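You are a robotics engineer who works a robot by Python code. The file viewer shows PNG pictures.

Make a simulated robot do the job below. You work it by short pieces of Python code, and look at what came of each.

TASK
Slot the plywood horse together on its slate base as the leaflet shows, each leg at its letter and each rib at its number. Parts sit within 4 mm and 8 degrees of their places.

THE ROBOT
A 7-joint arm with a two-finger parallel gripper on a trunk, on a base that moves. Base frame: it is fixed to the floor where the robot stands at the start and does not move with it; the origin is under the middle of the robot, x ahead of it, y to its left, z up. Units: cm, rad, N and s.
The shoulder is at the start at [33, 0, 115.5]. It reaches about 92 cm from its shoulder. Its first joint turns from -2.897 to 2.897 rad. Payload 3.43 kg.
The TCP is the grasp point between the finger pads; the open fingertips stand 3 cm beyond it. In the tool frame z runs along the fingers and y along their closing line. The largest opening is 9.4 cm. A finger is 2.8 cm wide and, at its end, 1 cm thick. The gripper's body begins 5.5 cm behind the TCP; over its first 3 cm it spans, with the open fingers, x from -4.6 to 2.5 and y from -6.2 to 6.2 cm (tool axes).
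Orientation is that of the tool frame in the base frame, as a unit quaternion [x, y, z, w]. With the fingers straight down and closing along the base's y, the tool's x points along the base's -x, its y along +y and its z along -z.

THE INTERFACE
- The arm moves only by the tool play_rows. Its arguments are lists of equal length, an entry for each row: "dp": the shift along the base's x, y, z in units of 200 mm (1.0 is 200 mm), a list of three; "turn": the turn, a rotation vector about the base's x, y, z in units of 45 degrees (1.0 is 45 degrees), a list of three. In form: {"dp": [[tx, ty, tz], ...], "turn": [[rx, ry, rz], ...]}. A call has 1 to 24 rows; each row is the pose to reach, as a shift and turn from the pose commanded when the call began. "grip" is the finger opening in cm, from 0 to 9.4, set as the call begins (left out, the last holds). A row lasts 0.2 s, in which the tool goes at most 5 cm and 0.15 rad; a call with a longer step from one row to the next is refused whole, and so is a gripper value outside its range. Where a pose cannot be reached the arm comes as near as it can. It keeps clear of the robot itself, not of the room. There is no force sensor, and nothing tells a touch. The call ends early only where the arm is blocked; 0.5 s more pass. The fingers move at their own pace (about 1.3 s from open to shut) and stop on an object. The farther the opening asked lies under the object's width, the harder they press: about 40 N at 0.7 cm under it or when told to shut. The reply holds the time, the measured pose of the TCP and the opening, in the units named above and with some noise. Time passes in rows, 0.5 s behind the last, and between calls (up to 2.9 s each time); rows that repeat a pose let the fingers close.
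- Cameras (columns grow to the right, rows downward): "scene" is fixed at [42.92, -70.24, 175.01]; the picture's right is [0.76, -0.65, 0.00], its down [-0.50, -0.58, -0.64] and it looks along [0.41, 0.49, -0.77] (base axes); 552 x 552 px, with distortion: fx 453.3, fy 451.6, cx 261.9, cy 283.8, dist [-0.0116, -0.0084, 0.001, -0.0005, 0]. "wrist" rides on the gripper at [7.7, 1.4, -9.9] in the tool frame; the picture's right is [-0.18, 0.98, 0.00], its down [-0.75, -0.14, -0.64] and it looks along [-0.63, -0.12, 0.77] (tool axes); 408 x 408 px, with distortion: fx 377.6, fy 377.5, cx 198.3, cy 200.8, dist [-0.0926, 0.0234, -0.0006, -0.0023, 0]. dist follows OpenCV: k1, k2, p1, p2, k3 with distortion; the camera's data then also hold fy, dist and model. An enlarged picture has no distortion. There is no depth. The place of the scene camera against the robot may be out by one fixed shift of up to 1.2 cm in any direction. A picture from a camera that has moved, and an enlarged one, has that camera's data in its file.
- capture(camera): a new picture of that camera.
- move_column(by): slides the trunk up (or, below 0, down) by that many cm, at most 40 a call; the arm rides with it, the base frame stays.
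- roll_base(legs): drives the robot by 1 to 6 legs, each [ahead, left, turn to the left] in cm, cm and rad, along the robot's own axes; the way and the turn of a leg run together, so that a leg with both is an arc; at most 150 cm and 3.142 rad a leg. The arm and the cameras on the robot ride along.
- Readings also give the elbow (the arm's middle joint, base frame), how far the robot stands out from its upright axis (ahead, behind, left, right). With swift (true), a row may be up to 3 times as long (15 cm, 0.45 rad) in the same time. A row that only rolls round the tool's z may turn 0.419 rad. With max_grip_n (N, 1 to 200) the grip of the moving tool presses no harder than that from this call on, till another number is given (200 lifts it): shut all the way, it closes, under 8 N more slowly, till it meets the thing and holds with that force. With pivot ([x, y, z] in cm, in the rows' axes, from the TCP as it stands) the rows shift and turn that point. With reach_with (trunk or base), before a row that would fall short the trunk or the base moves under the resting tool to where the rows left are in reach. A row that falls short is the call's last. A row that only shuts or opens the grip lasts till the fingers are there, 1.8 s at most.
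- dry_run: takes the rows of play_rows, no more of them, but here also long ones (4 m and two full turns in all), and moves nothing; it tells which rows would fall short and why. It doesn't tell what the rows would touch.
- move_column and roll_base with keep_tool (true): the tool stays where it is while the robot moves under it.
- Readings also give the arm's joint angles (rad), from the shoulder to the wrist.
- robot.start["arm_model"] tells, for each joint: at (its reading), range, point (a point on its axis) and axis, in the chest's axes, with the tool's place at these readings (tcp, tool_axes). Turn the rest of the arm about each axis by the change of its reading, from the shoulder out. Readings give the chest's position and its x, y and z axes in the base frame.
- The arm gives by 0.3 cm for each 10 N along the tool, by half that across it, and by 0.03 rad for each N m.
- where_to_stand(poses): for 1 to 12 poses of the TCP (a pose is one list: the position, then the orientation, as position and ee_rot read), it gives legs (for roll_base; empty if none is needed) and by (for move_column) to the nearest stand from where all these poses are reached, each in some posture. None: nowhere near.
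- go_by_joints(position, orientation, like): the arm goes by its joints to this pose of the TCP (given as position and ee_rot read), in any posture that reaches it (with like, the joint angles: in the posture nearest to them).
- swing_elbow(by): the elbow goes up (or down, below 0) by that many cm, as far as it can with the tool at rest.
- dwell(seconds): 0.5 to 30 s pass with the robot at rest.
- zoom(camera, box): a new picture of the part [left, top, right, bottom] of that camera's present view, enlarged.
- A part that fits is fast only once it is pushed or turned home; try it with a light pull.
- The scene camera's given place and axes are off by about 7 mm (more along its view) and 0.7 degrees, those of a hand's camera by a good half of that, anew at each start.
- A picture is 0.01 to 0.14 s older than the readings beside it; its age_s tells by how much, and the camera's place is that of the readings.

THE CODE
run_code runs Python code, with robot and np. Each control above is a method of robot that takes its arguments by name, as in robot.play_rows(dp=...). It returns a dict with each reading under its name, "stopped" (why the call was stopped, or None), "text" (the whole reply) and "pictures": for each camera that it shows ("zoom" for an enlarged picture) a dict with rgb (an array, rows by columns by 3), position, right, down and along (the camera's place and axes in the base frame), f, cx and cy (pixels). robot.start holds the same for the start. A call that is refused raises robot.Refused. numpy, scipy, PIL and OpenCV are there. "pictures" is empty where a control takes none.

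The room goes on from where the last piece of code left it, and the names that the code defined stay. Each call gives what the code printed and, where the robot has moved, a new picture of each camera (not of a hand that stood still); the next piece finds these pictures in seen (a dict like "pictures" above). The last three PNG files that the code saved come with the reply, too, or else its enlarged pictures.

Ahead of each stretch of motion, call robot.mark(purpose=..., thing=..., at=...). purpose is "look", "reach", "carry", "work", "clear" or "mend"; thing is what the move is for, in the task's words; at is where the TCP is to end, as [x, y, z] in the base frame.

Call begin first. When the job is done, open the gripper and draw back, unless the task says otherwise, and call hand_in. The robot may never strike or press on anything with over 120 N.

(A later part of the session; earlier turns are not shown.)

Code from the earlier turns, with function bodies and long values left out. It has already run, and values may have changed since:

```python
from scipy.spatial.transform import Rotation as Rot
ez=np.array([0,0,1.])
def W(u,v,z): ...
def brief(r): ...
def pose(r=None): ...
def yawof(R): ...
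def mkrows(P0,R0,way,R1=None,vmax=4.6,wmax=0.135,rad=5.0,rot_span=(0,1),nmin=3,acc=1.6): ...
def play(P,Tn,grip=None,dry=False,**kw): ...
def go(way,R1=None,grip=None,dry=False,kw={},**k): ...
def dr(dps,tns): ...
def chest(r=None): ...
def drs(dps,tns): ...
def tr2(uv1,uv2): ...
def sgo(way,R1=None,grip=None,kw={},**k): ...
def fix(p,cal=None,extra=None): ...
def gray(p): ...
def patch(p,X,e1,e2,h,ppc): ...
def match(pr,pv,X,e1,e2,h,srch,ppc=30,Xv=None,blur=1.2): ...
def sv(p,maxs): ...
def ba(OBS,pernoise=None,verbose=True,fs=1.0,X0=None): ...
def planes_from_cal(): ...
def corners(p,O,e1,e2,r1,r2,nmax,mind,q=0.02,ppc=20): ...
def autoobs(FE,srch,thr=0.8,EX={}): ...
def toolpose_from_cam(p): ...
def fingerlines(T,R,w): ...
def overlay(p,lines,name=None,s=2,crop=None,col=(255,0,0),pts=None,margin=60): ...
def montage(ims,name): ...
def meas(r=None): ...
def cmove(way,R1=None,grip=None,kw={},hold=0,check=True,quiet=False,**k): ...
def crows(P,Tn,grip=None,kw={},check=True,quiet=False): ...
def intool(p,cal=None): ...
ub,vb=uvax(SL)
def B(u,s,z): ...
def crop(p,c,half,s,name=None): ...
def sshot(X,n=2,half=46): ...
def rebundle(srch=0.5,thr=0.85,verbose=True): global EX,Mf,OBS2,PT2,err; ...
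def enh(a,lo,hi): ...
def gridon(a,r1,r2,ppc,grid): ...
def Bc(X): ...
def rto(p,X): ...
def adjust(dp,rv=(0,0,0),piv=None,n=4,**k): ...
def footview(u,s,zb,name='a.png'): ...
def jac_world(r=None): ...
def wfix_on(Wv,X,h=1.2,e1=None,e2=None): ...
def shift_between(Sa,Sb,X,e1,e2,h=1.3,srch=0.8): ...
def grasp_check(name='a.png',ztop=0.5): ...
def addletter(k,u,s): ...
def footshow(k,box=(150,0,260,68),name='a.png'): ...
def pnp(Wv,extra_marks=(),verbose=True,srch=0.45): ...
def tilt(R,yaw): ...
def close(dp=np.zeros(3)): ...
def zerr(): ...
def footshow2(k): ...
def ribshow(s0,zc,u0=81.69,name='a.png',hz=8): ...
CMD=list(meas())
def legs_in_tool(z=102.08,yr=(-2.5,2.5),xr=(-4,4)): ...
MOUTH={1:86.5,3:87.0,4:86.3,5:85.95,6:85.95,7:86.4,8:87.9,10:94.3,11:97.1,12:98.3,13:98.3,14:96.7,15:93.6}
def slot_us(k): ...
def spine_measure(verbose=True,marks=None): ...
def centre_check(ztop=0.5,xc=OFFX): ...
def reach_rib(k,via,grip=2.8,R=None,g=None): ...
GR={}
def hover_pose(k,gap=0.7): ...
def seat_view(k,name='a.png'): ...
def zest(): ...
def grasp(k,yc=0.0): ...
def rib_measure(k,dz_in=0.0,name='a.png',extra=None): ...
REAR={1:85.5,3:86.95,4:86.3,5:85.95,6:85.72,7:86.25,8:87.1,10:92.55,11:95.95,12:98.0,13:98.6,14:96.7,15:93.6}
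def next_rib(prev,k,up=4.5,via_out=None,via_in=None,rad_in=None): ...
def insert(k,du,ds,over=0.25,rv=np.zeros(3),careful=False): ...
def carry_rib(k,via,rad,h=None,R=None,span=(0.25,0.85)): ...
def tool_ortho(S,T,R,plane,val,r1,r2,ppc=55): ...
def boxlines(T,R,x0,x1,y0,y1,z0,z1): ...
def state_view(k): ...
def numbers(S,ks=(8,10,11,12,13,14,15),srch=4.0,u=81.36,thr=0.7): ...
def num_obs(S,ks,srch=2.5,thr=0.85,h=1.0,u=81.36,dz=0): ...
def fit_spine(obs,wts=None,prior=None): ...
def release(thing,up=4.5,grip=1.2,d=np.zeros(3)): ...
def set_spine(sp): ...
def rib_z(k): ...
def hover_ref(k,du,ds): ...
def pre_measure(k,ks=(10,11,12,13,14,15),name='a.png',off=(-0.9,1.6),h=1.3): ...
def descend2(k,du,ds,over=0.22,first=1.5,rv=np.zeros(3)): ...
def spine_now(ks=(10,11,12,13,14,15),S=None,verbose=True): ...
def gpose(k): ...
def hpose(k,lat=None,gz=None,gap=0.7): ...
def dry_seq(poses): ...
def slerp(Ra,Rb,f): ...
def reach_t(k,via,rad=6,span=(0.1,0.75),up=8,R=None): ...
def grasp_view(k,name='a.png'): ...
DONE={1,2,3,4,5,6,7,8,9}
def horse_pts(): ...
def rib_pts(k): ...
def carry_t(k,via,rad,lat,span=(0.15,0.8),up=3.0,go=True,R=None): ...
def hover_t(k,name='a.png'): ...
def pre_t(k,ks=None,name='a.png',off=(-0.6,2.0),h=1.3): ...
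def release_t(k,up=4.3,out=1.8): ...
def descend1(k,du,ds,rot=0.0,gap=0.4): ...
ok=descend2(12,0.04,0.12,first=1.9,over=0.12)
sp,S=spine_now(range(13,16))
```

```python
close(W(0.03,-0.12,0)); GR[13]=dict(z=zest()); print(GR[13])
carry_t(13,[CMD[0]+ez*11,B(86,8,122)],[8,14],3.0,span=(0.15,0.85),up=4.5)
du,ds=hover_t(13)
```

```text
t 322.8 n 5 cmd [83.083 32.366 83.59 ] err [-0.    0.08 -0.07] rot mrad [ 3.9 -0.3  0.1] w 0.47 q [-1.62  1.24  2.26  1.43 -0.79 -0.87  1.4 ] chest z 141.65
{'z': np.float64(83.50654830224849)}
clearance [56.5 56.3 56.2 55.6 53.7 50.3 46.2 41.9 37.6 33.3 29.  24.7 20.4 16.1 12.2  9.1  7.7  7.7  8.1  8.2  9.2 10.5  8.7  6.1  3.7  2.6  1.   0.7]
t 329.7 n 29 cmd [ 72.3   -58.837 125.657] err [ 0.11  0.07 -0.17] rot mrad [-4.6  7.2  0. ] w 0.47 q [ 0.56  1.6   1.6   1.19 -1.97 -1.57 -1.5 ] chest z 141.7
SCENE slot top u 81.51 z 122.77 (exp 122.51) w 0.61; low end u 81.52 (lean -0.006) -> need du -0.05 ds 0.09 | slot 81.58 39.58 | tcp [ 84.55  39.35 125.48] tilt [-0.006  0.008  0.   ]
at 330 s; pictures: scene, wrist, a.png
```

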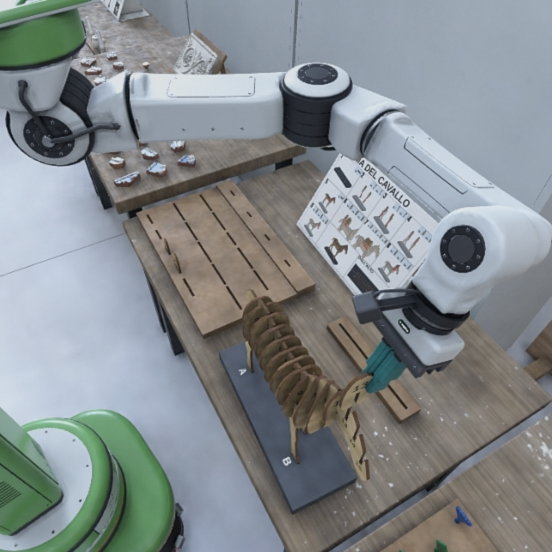

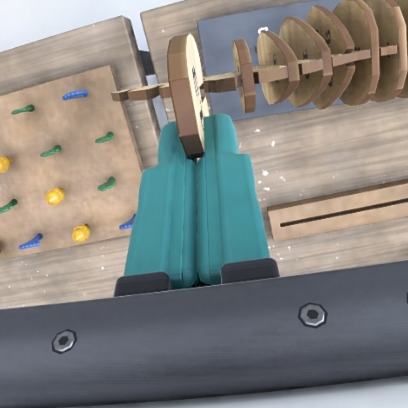

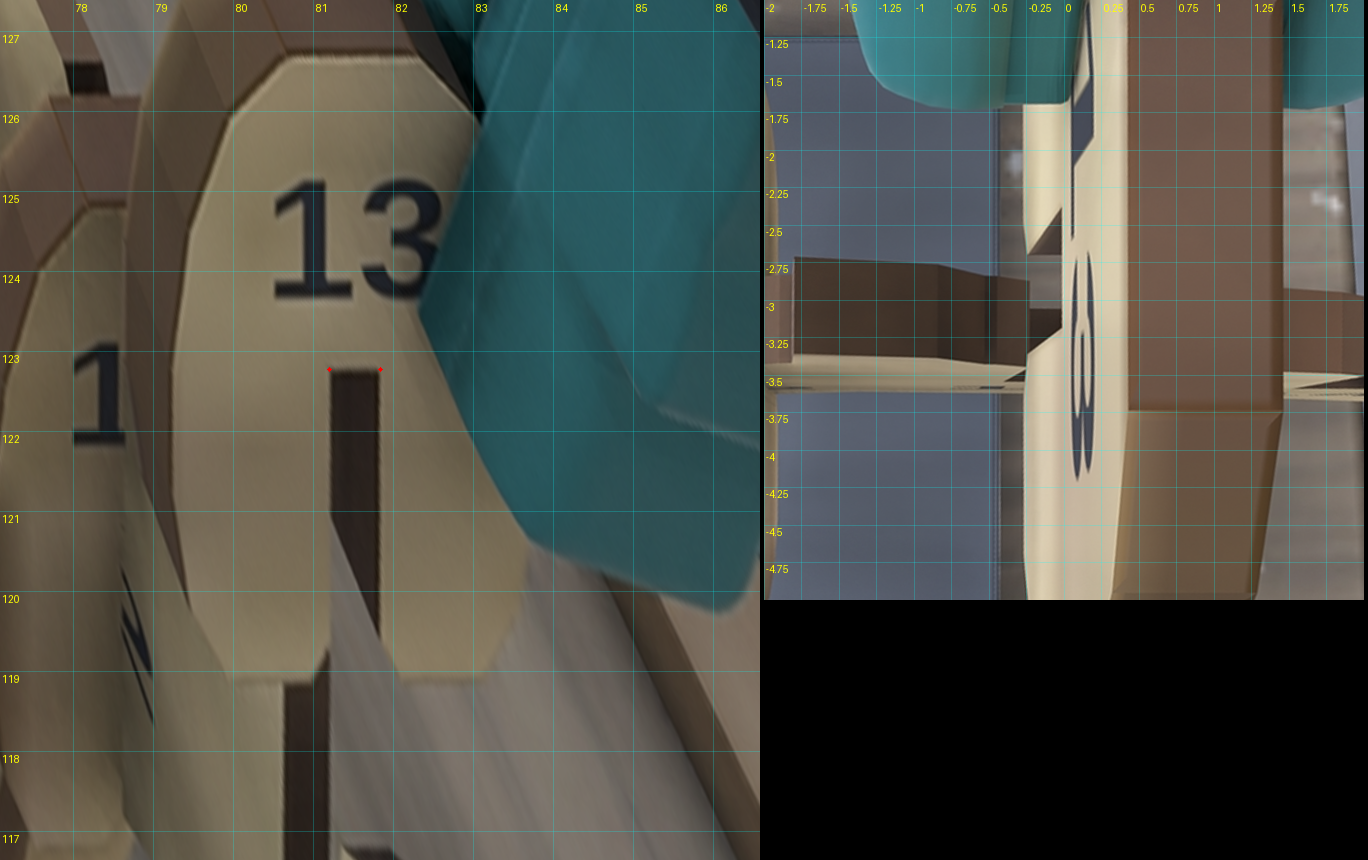

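```python
descend1(13,-0.03,0.06)
sp,S=spine_now(range(13,16)); set_spine(sp)
du,ds=hover_t(13)
```

```text
t 331.3 n 6 cmd [ 72.256 -58.888 121.501] err [-0.01  0.05 -0.07] rot mrad [-4.2  7.2  0.1] w 0.47 q [ 0.56  1.54  1.62  1.19 -1.92 -1.53 -1.49] chest z 141.7
down 4.16 of 8.68 zerr -0.07
spine at numbers: {14: (81.48, 8.34), 15: (81.46, 8.34)}
{'u0': 81.56085478958954, 'du': -0.004965076897137786, 's1': 8.340015309114765}
SCENE slot top u 81.45 z 118.61 (exp 118.38) w 0.61; low end u 81.45 (lean 0.000) -> need du -0.05 ds 0.07 | slot 81.49 39.58 | tcp [ 84.41  39.47 121.43] tilt [-0.006  0.008  0.   ]
at 331 s; pictures: scene, wrist, a.png
```

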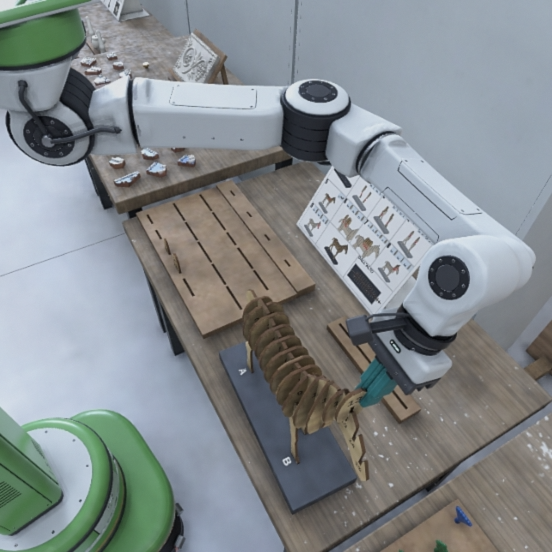

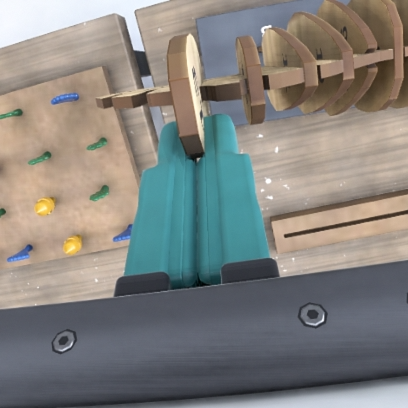

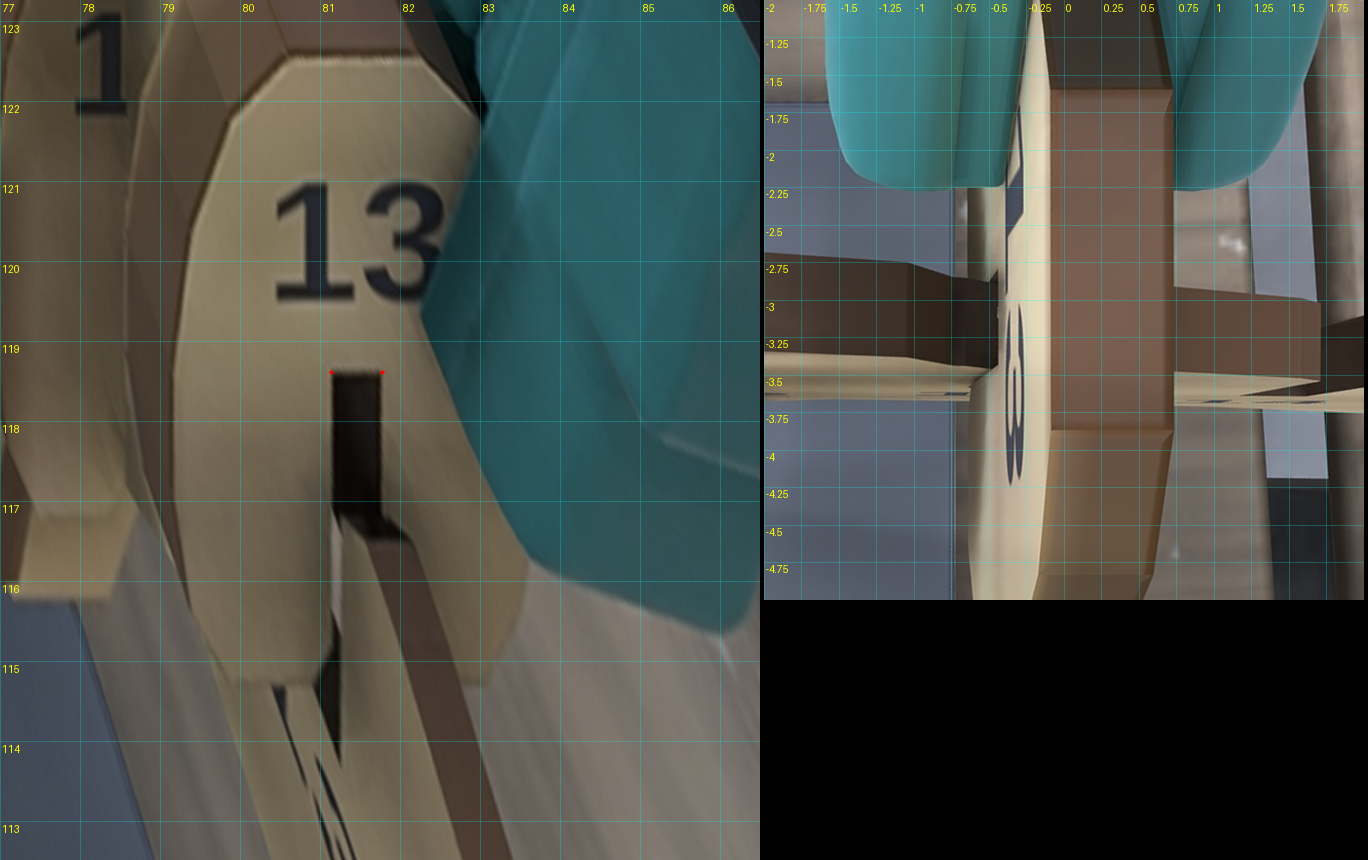

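```python
ok=descend2(13,0.05,0.08,first=1.8,over=0.17); print(ok)
sp,S=spine_now(range(14,16)); set_spine(sp)
seat_view(13)
```

```text
t 332.5 n 4 cmd [ 72.285 -58.978 119.701] err [ 0.05 -0.04 -0.12] rot mrad [-2.8  5.4 -1.3] w 0.47 q [ 0.56  1.51  1.63  1.18 -1.9  -1.52 -1.48] chest z 141.7
t 333.6 n 3 cmd [ 72.285 -58.978 116.781] err [-0.03 -0.02 -0.02] rot mrad [-4.7  7.2 -0.7] w 0.47 q [ 0.56  1.48  1.67  1.17 -1.88 -1.47 -1.46] chest z 141.71
seat: tcp z off expected by -0.11, zerr -0.02
True
spine at numbers: {14: (81.45, 8.35), 15: (81.43, 8.35)}
{'u0': 81.53151720022215, 'du': -0.004965076897137786, 's1': 8.34586972359012}
rib top should be at 117.72
at 334 s; pictures: scene, wrist, a.png
```

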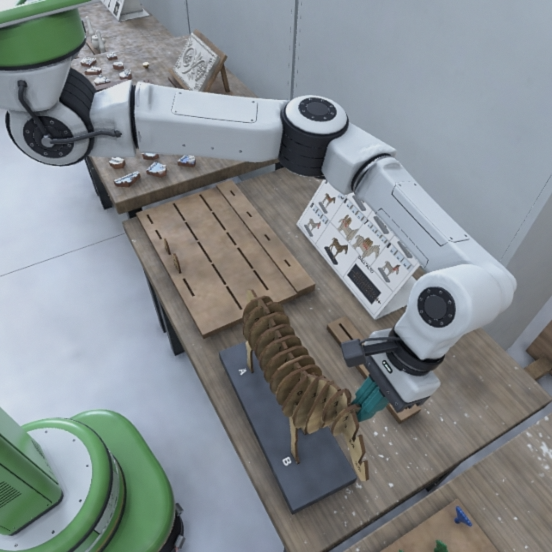

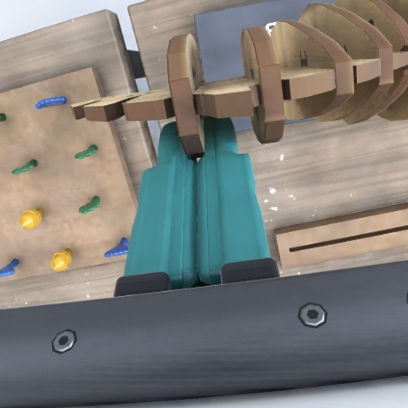

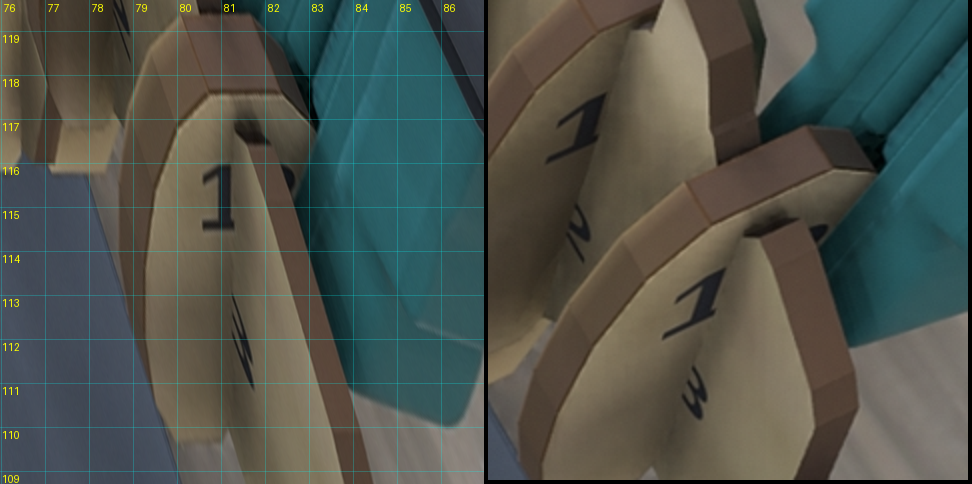

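```python
DONE.add(13)
release_t(13)
reach_t(14,[B(90,10,117),W(78,19,101)],rad=10,up=8,span=(0.05,0.72))
p=grasp_view(14)
sp,S=spine_now(range(14,16)); set_spine(sp)
```

```text
t 336.2 n 8 cmd [ 74.031 -59.417 121.081] err [-0.07 -0.01  0.04] rot mrad [ 2.7  2.3 -0.3] w 1.17 q [ 0.57  1.53  1.62  1.12 -1.91 -1.56 -1.44] chest z 141.7
t 341.5 n 22 cmd [78.715  8.919 82.88 ] err [-0.19  0.12 -0.26] rot mrad [1.1 0.9 0.8] w 2.76 q [-1.27  1.18  2.52  1.89 -0.52 -1.23  0.53] chest z 141.67
tcp [75.67 23.19] 82.74 rib top centre should be at (0,3.09), half length 0.70 depth 3.55
spine at numbers: {14: (81.51, 8.33), 15: (81.48, 8.33)}
{'u0': 81.58737111322098, 'du': -0.004965076897137786, 's1': 8.330673384648811}
at 342 s; pictures: scene, wrist, a.png
```

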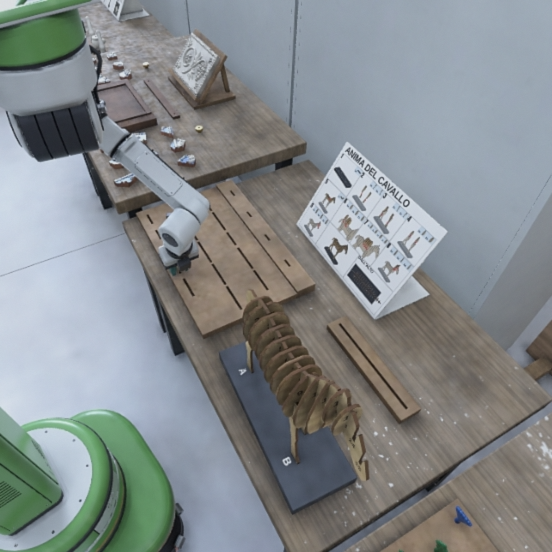

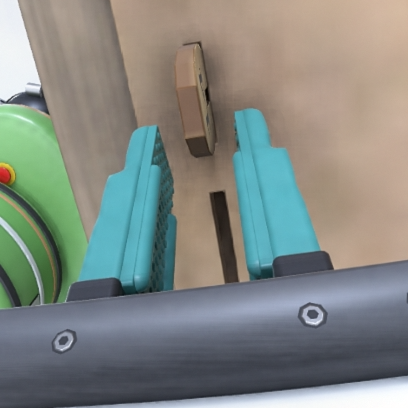

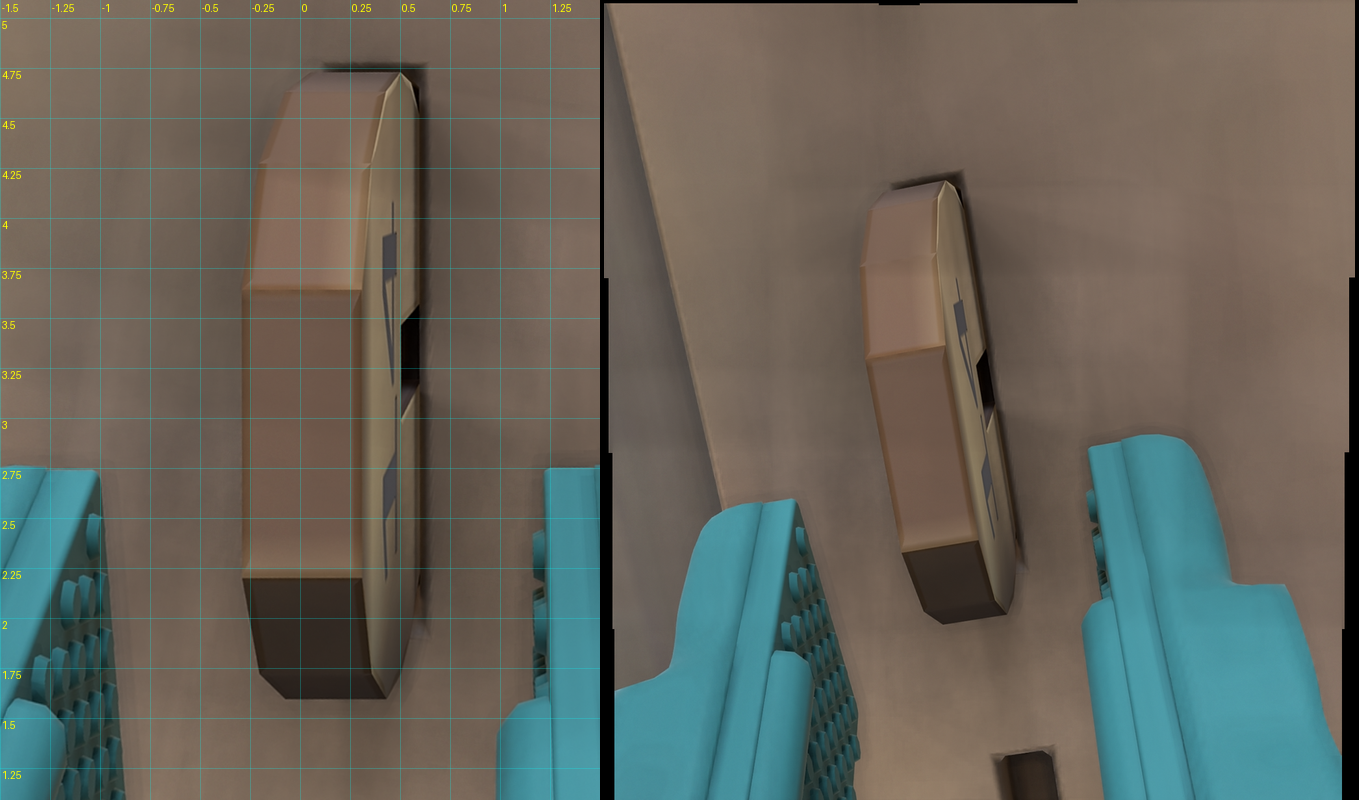

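```python
close(W(0.03,-0.14,0.08)); GR[14]=dict(z=zest()); print(GR[14])
MOUTH[14]=96.9
carry_t(14,[CMD[0]+ez*11,B(87,6,119),B(90,36,127)],[8,14,8],3.0,span=(0.15,0.8),up=3.5)
du,ds=hover_t(14)
```

```text
t 342.6 n 5 cmd [78.72   8.776 82.96 ] err [-0.03 -0.05 -0.19] rot mrad [ 0.1 -0.3 -0.6] w 0.49 q [-1.27  1.18  2.51  1.9  -0.52 -1.24  0.53] chest z 141.67
{'z': np.float64(82.83999401053524)}
clearance [33.9 33.6 33.3 32.5 30.6 27.5 23.8 19.9 16.1 12.2  8.4  5.5  5.   5.7  6.4  6.8  8.3  9.2  6.3  4.3  1.4  1.3  1.7  0.9]
Traceback (most recent call last):
  File "code149", line 4, in <module>
    carry_t(14,[CMD[0]+ez*11,B(87,6,119),B(90,36,127)],[8,14,8],3.0,span=(0.15,0.8),up=3.5)
    ~~~~~~~^^^^^^^^^^^^^^^^^^^^^^^^^^^^^^^^^^^^^^^^^^^^^^^^^^^^^^^^^^^^^^^^^^^^^^^^^^^^^^^^
  File "code131", line 27, in carry_t
    assert min(cl[:-3])>1.4
           ^^^^^^^^^^^^^^^^
AssertionError
at 343 s; pictures: scene, wrist
```

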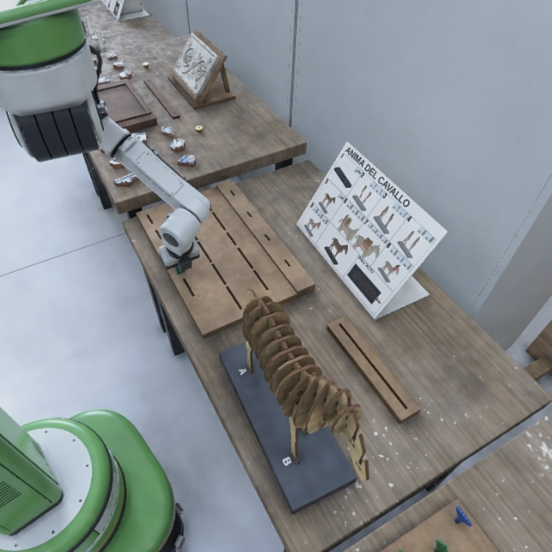

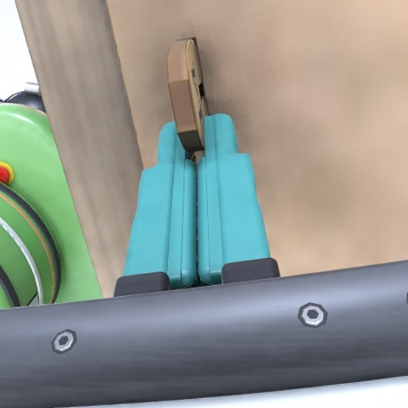

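```python
carry_t(14,[CMD[0]+ez*11,B(88,6,119),B(91,41.5,127.3)],[8,14,6],3.05,span=(0.15,0.8),up=3.8)
du,ds=hover_t(14)
```

```text
clearance [33.9 33.6 33.3 32.5 30.6 27.7 24.  20.2 16.5 12.7  9.   6.   5.3  5.7  6.4  6.8  7.8  9.1  6.8  4.5  3.5  3.1  3.3  1.7  0.9]
t 349.5 n 26 cmd [ 71.647 -61.342 123.44 ] err [ 0.02  0.05 -0.15] rot mrad [ 2.4  1.4 -5.8] w 0.49 q [ 0.64  1.54  1.56  1.07 -1.88 -1.61 -1.47] chest z 141.7
SCENE slot top u 81.21 z 121.47 (exp 120.77) w 0.60; low end u 81.19 (lean 0.019) -> need du 0.02 ds 0.20 | slot 81.50 42.17 | tcp [ 84.44  41.98 123.29] tilt [ 0.002  0.004 -0.006]
at 350 s; pictures: scene, wrist, a.png
```

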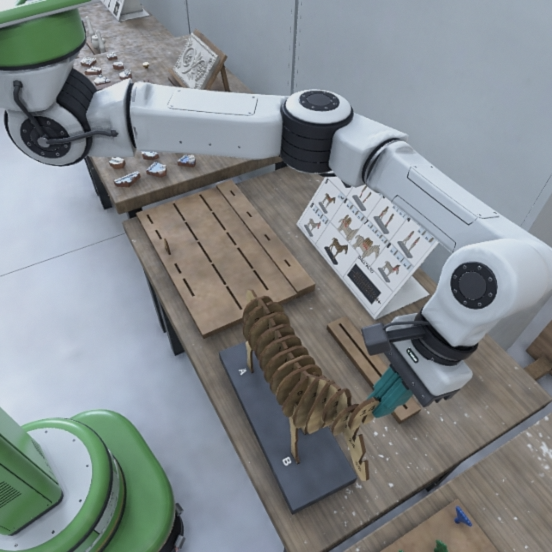

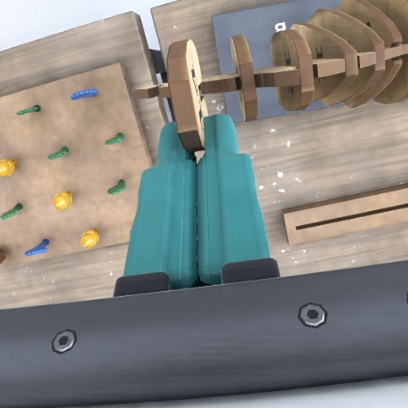

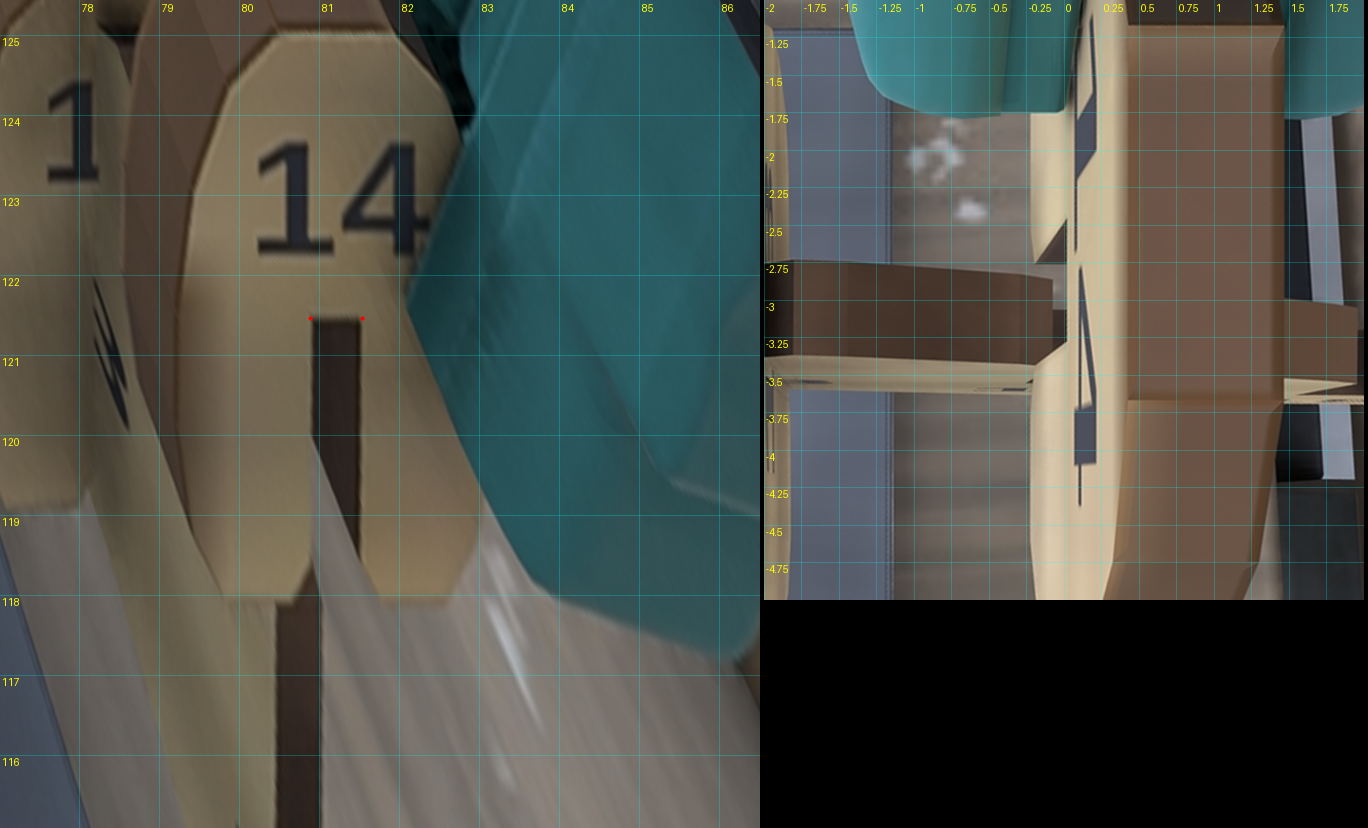

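```python
descend1(14,0.05,0.2)
sp,S=spine_now(range(14,16)); set_spine(sp)
du,ds=hover_t(14)
```

```text
t 351.2 n 6 cmd [ 71.647 -61.548 119.468] err [ 0.03  0.02 -0.18] rot mrad [ 1.5  1.6 -5.2] w 0.49 q [ 0.65  1.48  1.59  1.05 -1.86 -1.56 -1.44] chest z 141.7
down 3.97 of 8.57 zerr -0.18
spine at numbers: {15: (81.52, 8.34)}
{'u0': 81.61737556094386, 'du': -0.004965076897137786, 's1': 8.3353609816131}
SCENE slot top u 81.62 z 116.56 (exp 116.79) w 0.61; low end u 81.62 (lean 0.000) -> need du -0.00 ds -0.06 | slot 81.53 42.17 | tcp [ 84.51  42.21 119.29] tilt [ 0.001  0.004 -0.005]
at 351 s; pictures: scene, wrist, a.png
```

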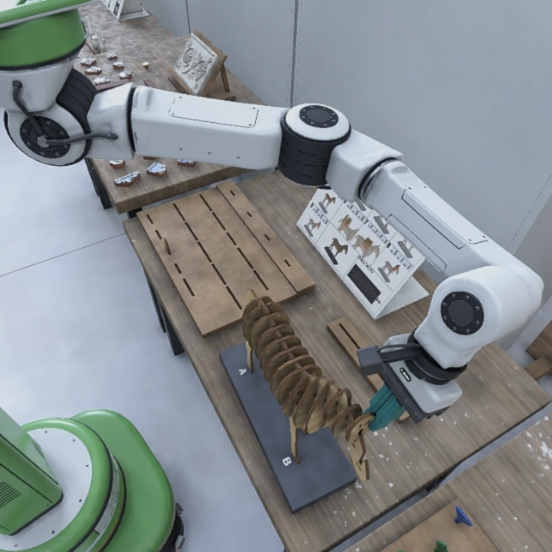

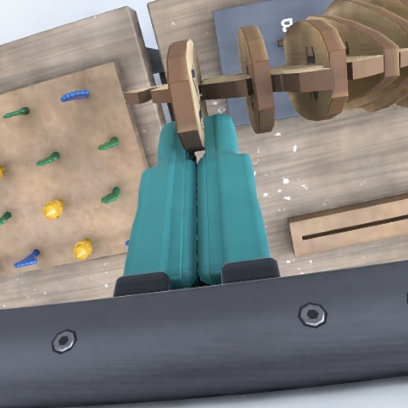

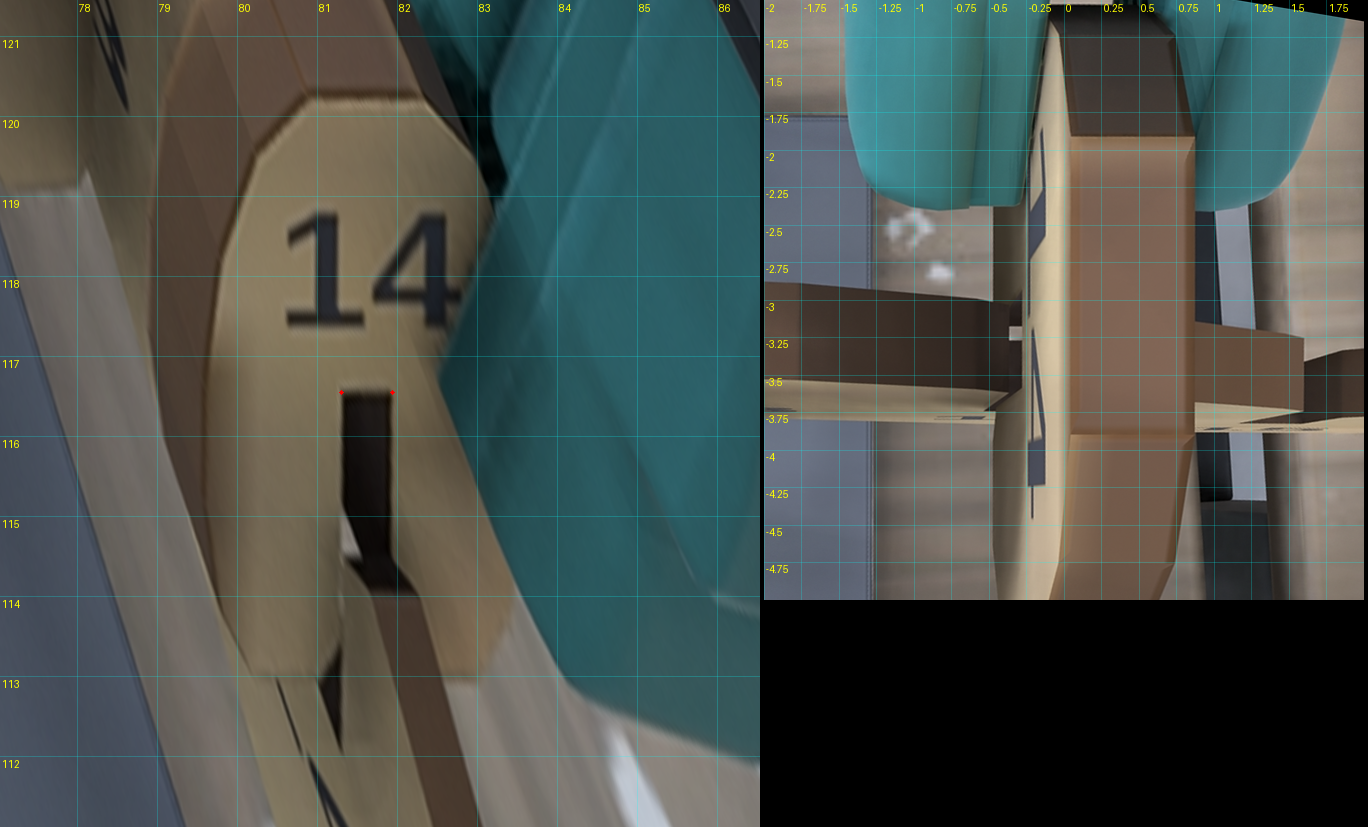

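```python
ok=descend2(14,0.0,-0.02,first=2.0,over=0.15); print(ok)
sp,S=spine_now([15]); 
if sp: set_spine(sp)
seat_view(14)
```

```text
t 352.7 n 4 cmd [ 71.652 -61.529 117.468] err [-0.15  0.06 -0.09] rot mrad [ 2.4  1.8 -5.4] w 0.49 q [ 0.65  1.46  1.6   1.04 -1.84 -1.54 -1.43] chest z 141.7
t 353.7 n 3 cmd [ 71.652 -61.529 114.726] err [-0.12  0.01 -0.08] rot mrad [-2.8  8.2  2. ] w 0.49 q [ 0.65  1.43  1.64  1.03 -1.84 -1.49 -1.41] chest z 141.51
seat: tcp z off expected by -0.12, zerr -0.08
True
spine at numbers: {15: (81.41, 8.38)}
{'u0': 81.50376567667469, 'du': -0.004965076897137786, 's1': 8.375721430570792}
rib top should be at 115.87
at 354 s; pictures: scene, wrist, a.png
```

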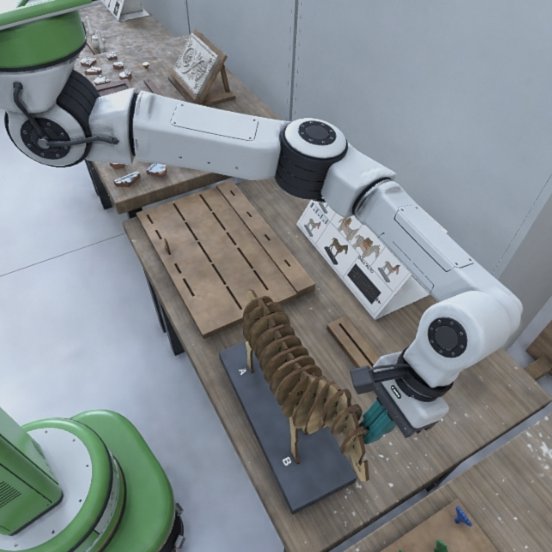

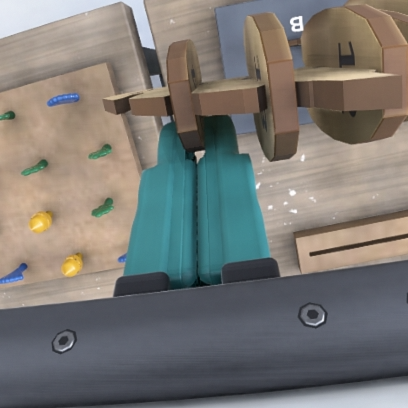

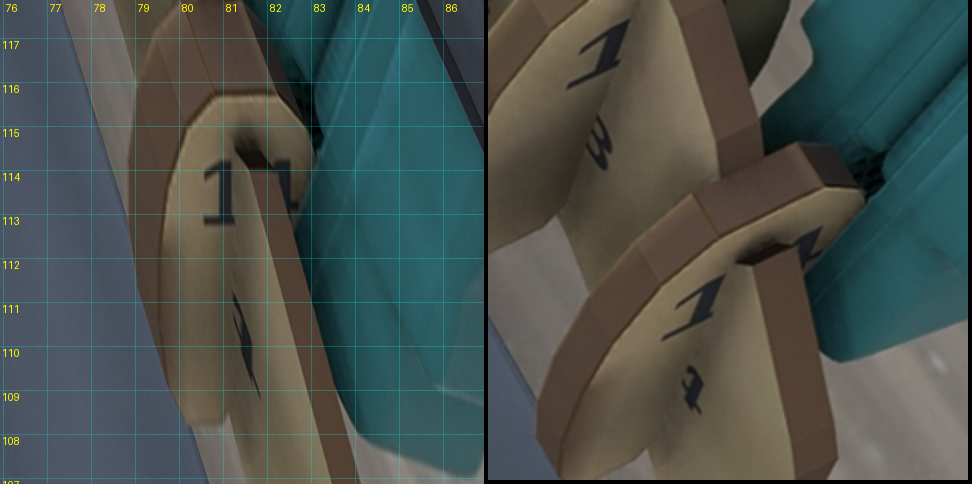

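```python
DONE.add(14)
release_t(14,up=4.8,out=3.0)
reach_t(15,[B(92,12,118),W(78,24,100)],rad=10,up=8,span=(0.07,0.72))
p=grasp_view(15)
sp,S=spine_now([15])
if sp: set_spine(sp)
```

```text
t 355.9 n 8 cmd [ 74.561 -62.26  119.526] err [ 0.   -0.05 -0.04] rot mrad [-2.3  8.   2.3] w 1.2 q [ 0.65  1.49  1.58  0.95 -1.86 -1.58 -1.36] chest z 141.5
t 361.5 n 24 cmd [80.171 16.786 81.85 ] err [-0.15  0.08 -0.11] rot mrad [ 2.3  3.9 -1.2] w 2.79 q [-1.51  1.17  2.42  1.76 -0.53 -1.12  0.88] chest z 141.56
tcp [75.61 31.15] 81.76 rib top centre should be at (0,3.09), half length 0.55 depth 3.5
spine at numbers: {15: (81.5, 8.33)}
{'u0': 81.60026207255919, 'du': -0.004965076897137786, 's1': 8.3331573926001}
at 362 s; pictures: scene, wrist, a.png
```

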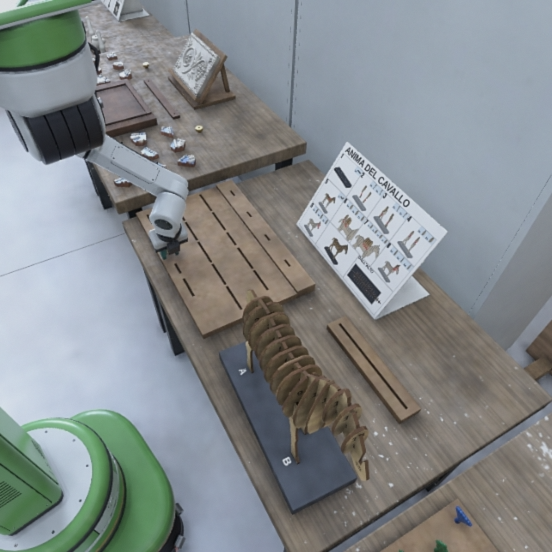

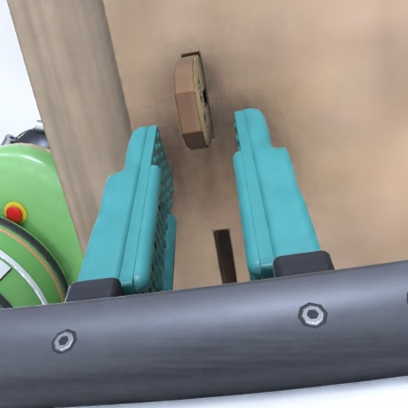

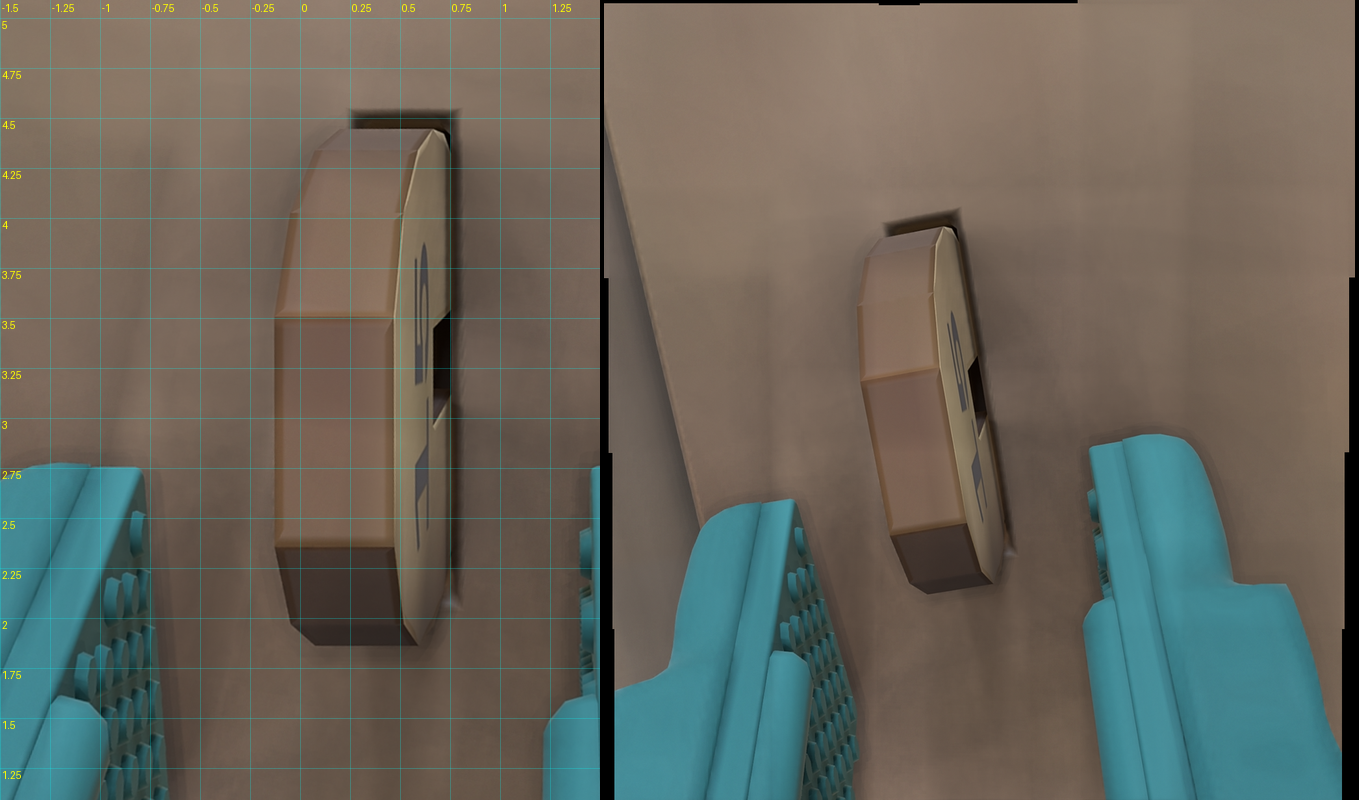

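```python
close(); GR[15]=dict(z=zest()); print(GR[15])
MOUTH[15]=93.75; REAR[15]=93.25
carry_t(15,[CMD[0]+ez*11,B(89,6,117.5),B(92,44.6,123)],[8,14,6],2.92,span=(0.15,0.8),up=3.5)
du,ds=hover_t(15)
```

```text
t 362.7 n 1 cmd [80.171 16.786 81.85 ] err [-0.05  0.03 -0.15] rot mrad [ 1.7 -1.  -2.8] w 0.53 q [-1.51  1.17  2.42  1.76 -0.53 -1.12  0.88] chest z 141.56
{'z': np.float64(81.74271900739774)}
clearance [42.  41.7 41.5 40.7 38.8 35.6 31.6 27.6 23.5 19.5 15.5 11.6  8.2  6.3  6.1  6.3  6.2  6.7  7.8  7.1  4.9  3.4  3.3  3.4  2.5  1.4  0.8]
t 370.3 n 28 cmd [ 70.886 -63.837 119.193] err [ 0.02  0.08 -0.06] rot mrad [-0.4 -0.8  0.5] w 0.52 q [ 0.72  1.48  1.58  0.95 -1.85 -1.57 -1.42] chest z 141.49
SCENE slot top u 81.95 z 116.73 (exp 117.12) w 0.68; low end u 81.35 (lean 0.600) -> need du -0.29 ds -0.09 | slot 81.50 44.78 | tcp [ 84.3   44.57 119.13] tilt [-0.     0.001  0.001]
at 370 s; pictures: scene, wrist, a.png
```

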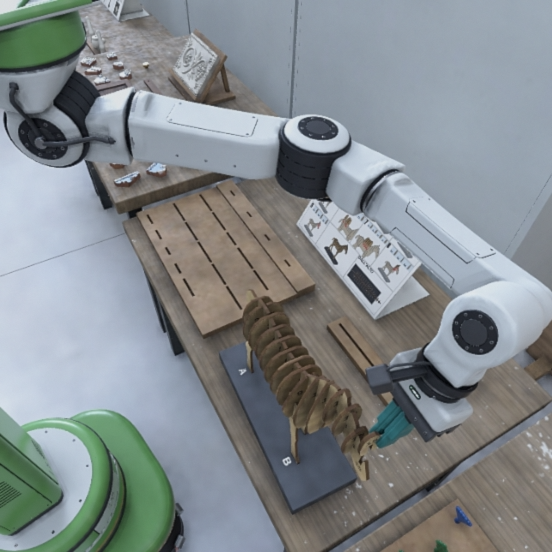

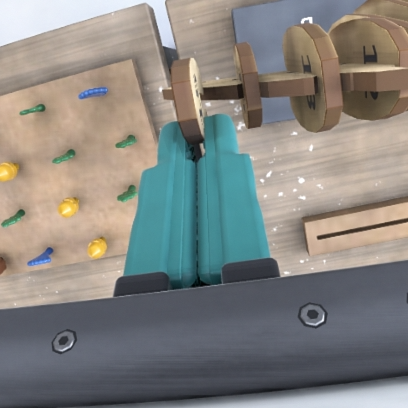

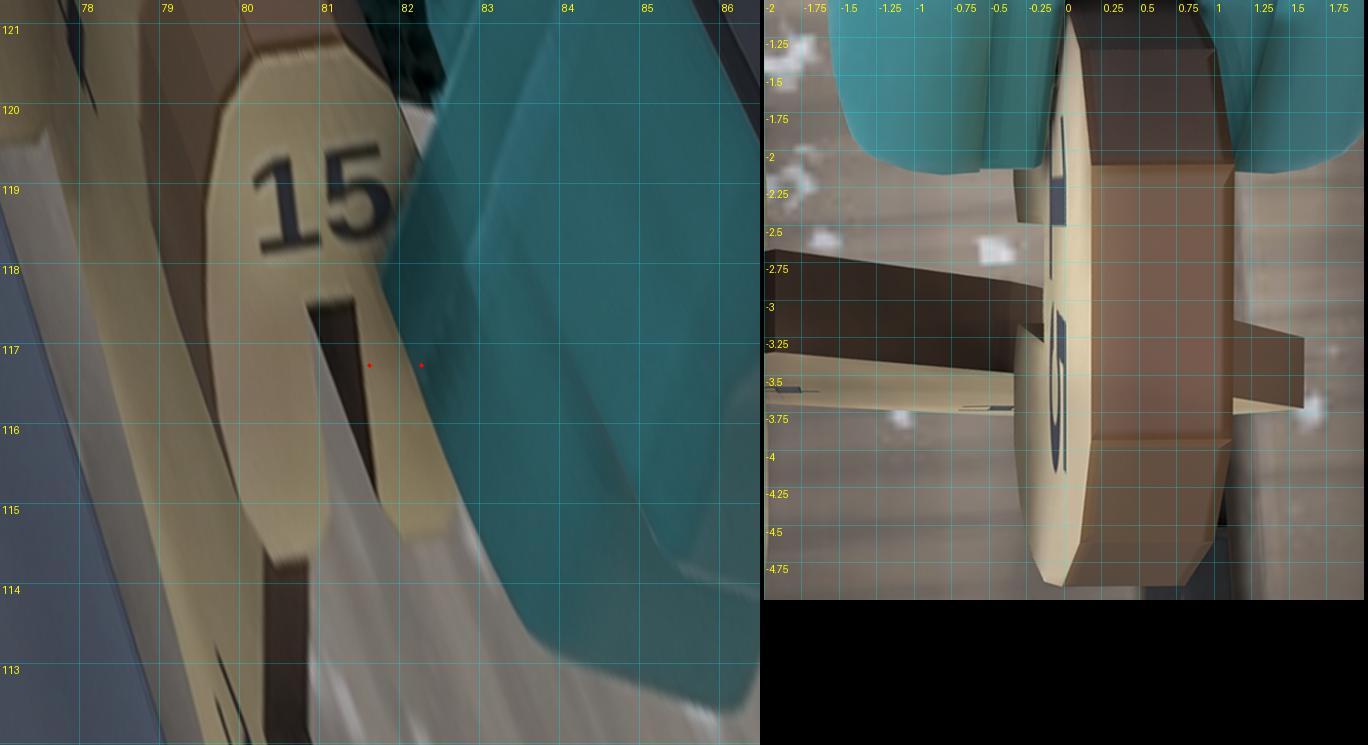

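```python
rv=0.135*vb; piv=B(81.62,44.6,114.3); a_=piv-CMD[0]
robot.mark(purpose='carry',thing='rib 15',at=(CMD[0]+B(0.4,0.16,-8)).tolist())
P=[];Tn=[]
for f,z in [(0.25,0),(0.65,0.05),(0.92,0.15),(1,0.45),(1,1.0),(1,1.7),(1,2.2)]:
    P.append(B(-0.22,0.16,0)*f+a_-Rot.from_rotvec(rv*f).apply(a_)-ez*z); Tn.append(rv*f)
crows(P,Tn); GR[15]['z']=81.52; print(zerr())
sp,S=spine_now([15])
du,ds=hover_t(15)
```

```text
t 372.1 n 7 cmd [ 71.249 -64.093 116.587] err [-0.09 -0.04 -0.01] rot mrad [1.4 3.4 2.4] w 0.52 q [ 0.75  1.4   1.54  0.79 -1.9  -1.61 -1.3 ] chest z 141.49
-0.013145441485278297
spine at numbers: {}
SCENE slot top u 81.78 z 113.96 (exp 114.75) w 0.61; low end u 81.78 (lean 0.000) -> need du 0.01 ds -0.17 | slot 81.50 44.78 | tcp [ 84.64  44.86 116.57] tilt [0.    0.141 0.002]
at 372 s; pictures: scene, wrist, a.png
```

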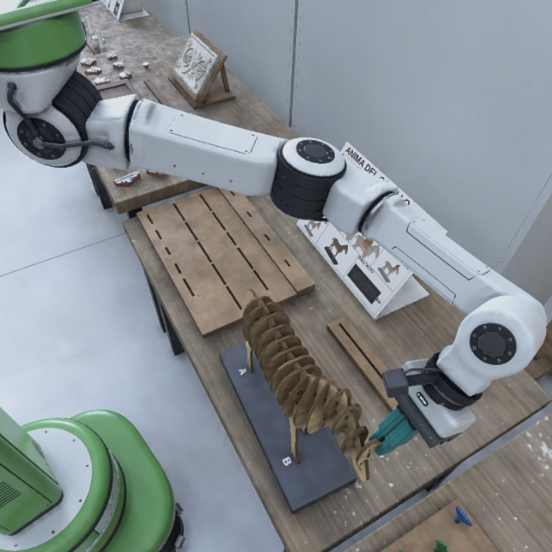

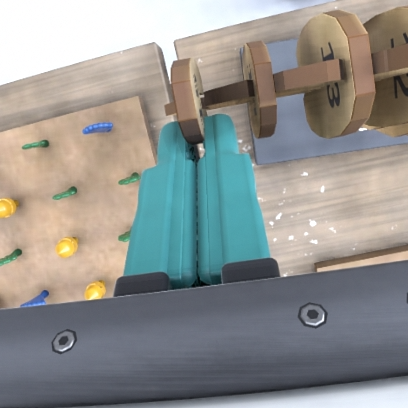

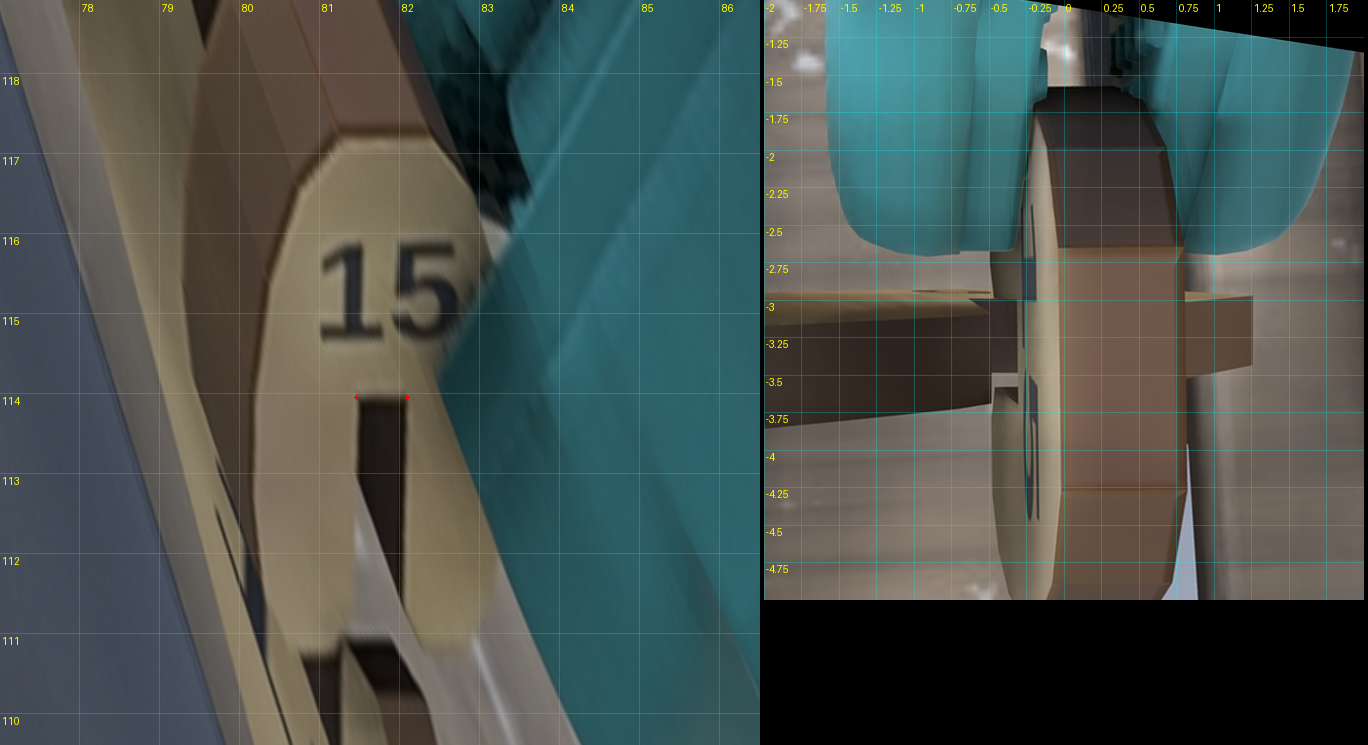

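```python
GR[15]['z']=81.85
ok=descend2(15,-0.09,-0.06,first=2.7,over=0.12); print(ok)
seat_view(15)
```

```text
t 373.4 n 4 cmd [ 71.176 -64.013 113.887] err [-0.09 -0.33  0.34] rot mrad [-4.  10.2  5. ] w 0.52 q [ 0.76  1.38  1.57  0.77 -1.92 -1.57 -1.26] chest z 141.74
RESIST 0.3422663455933872
False
rib top should be at 112.50
at 373 s; pictures: scene, wrist, a.png
```

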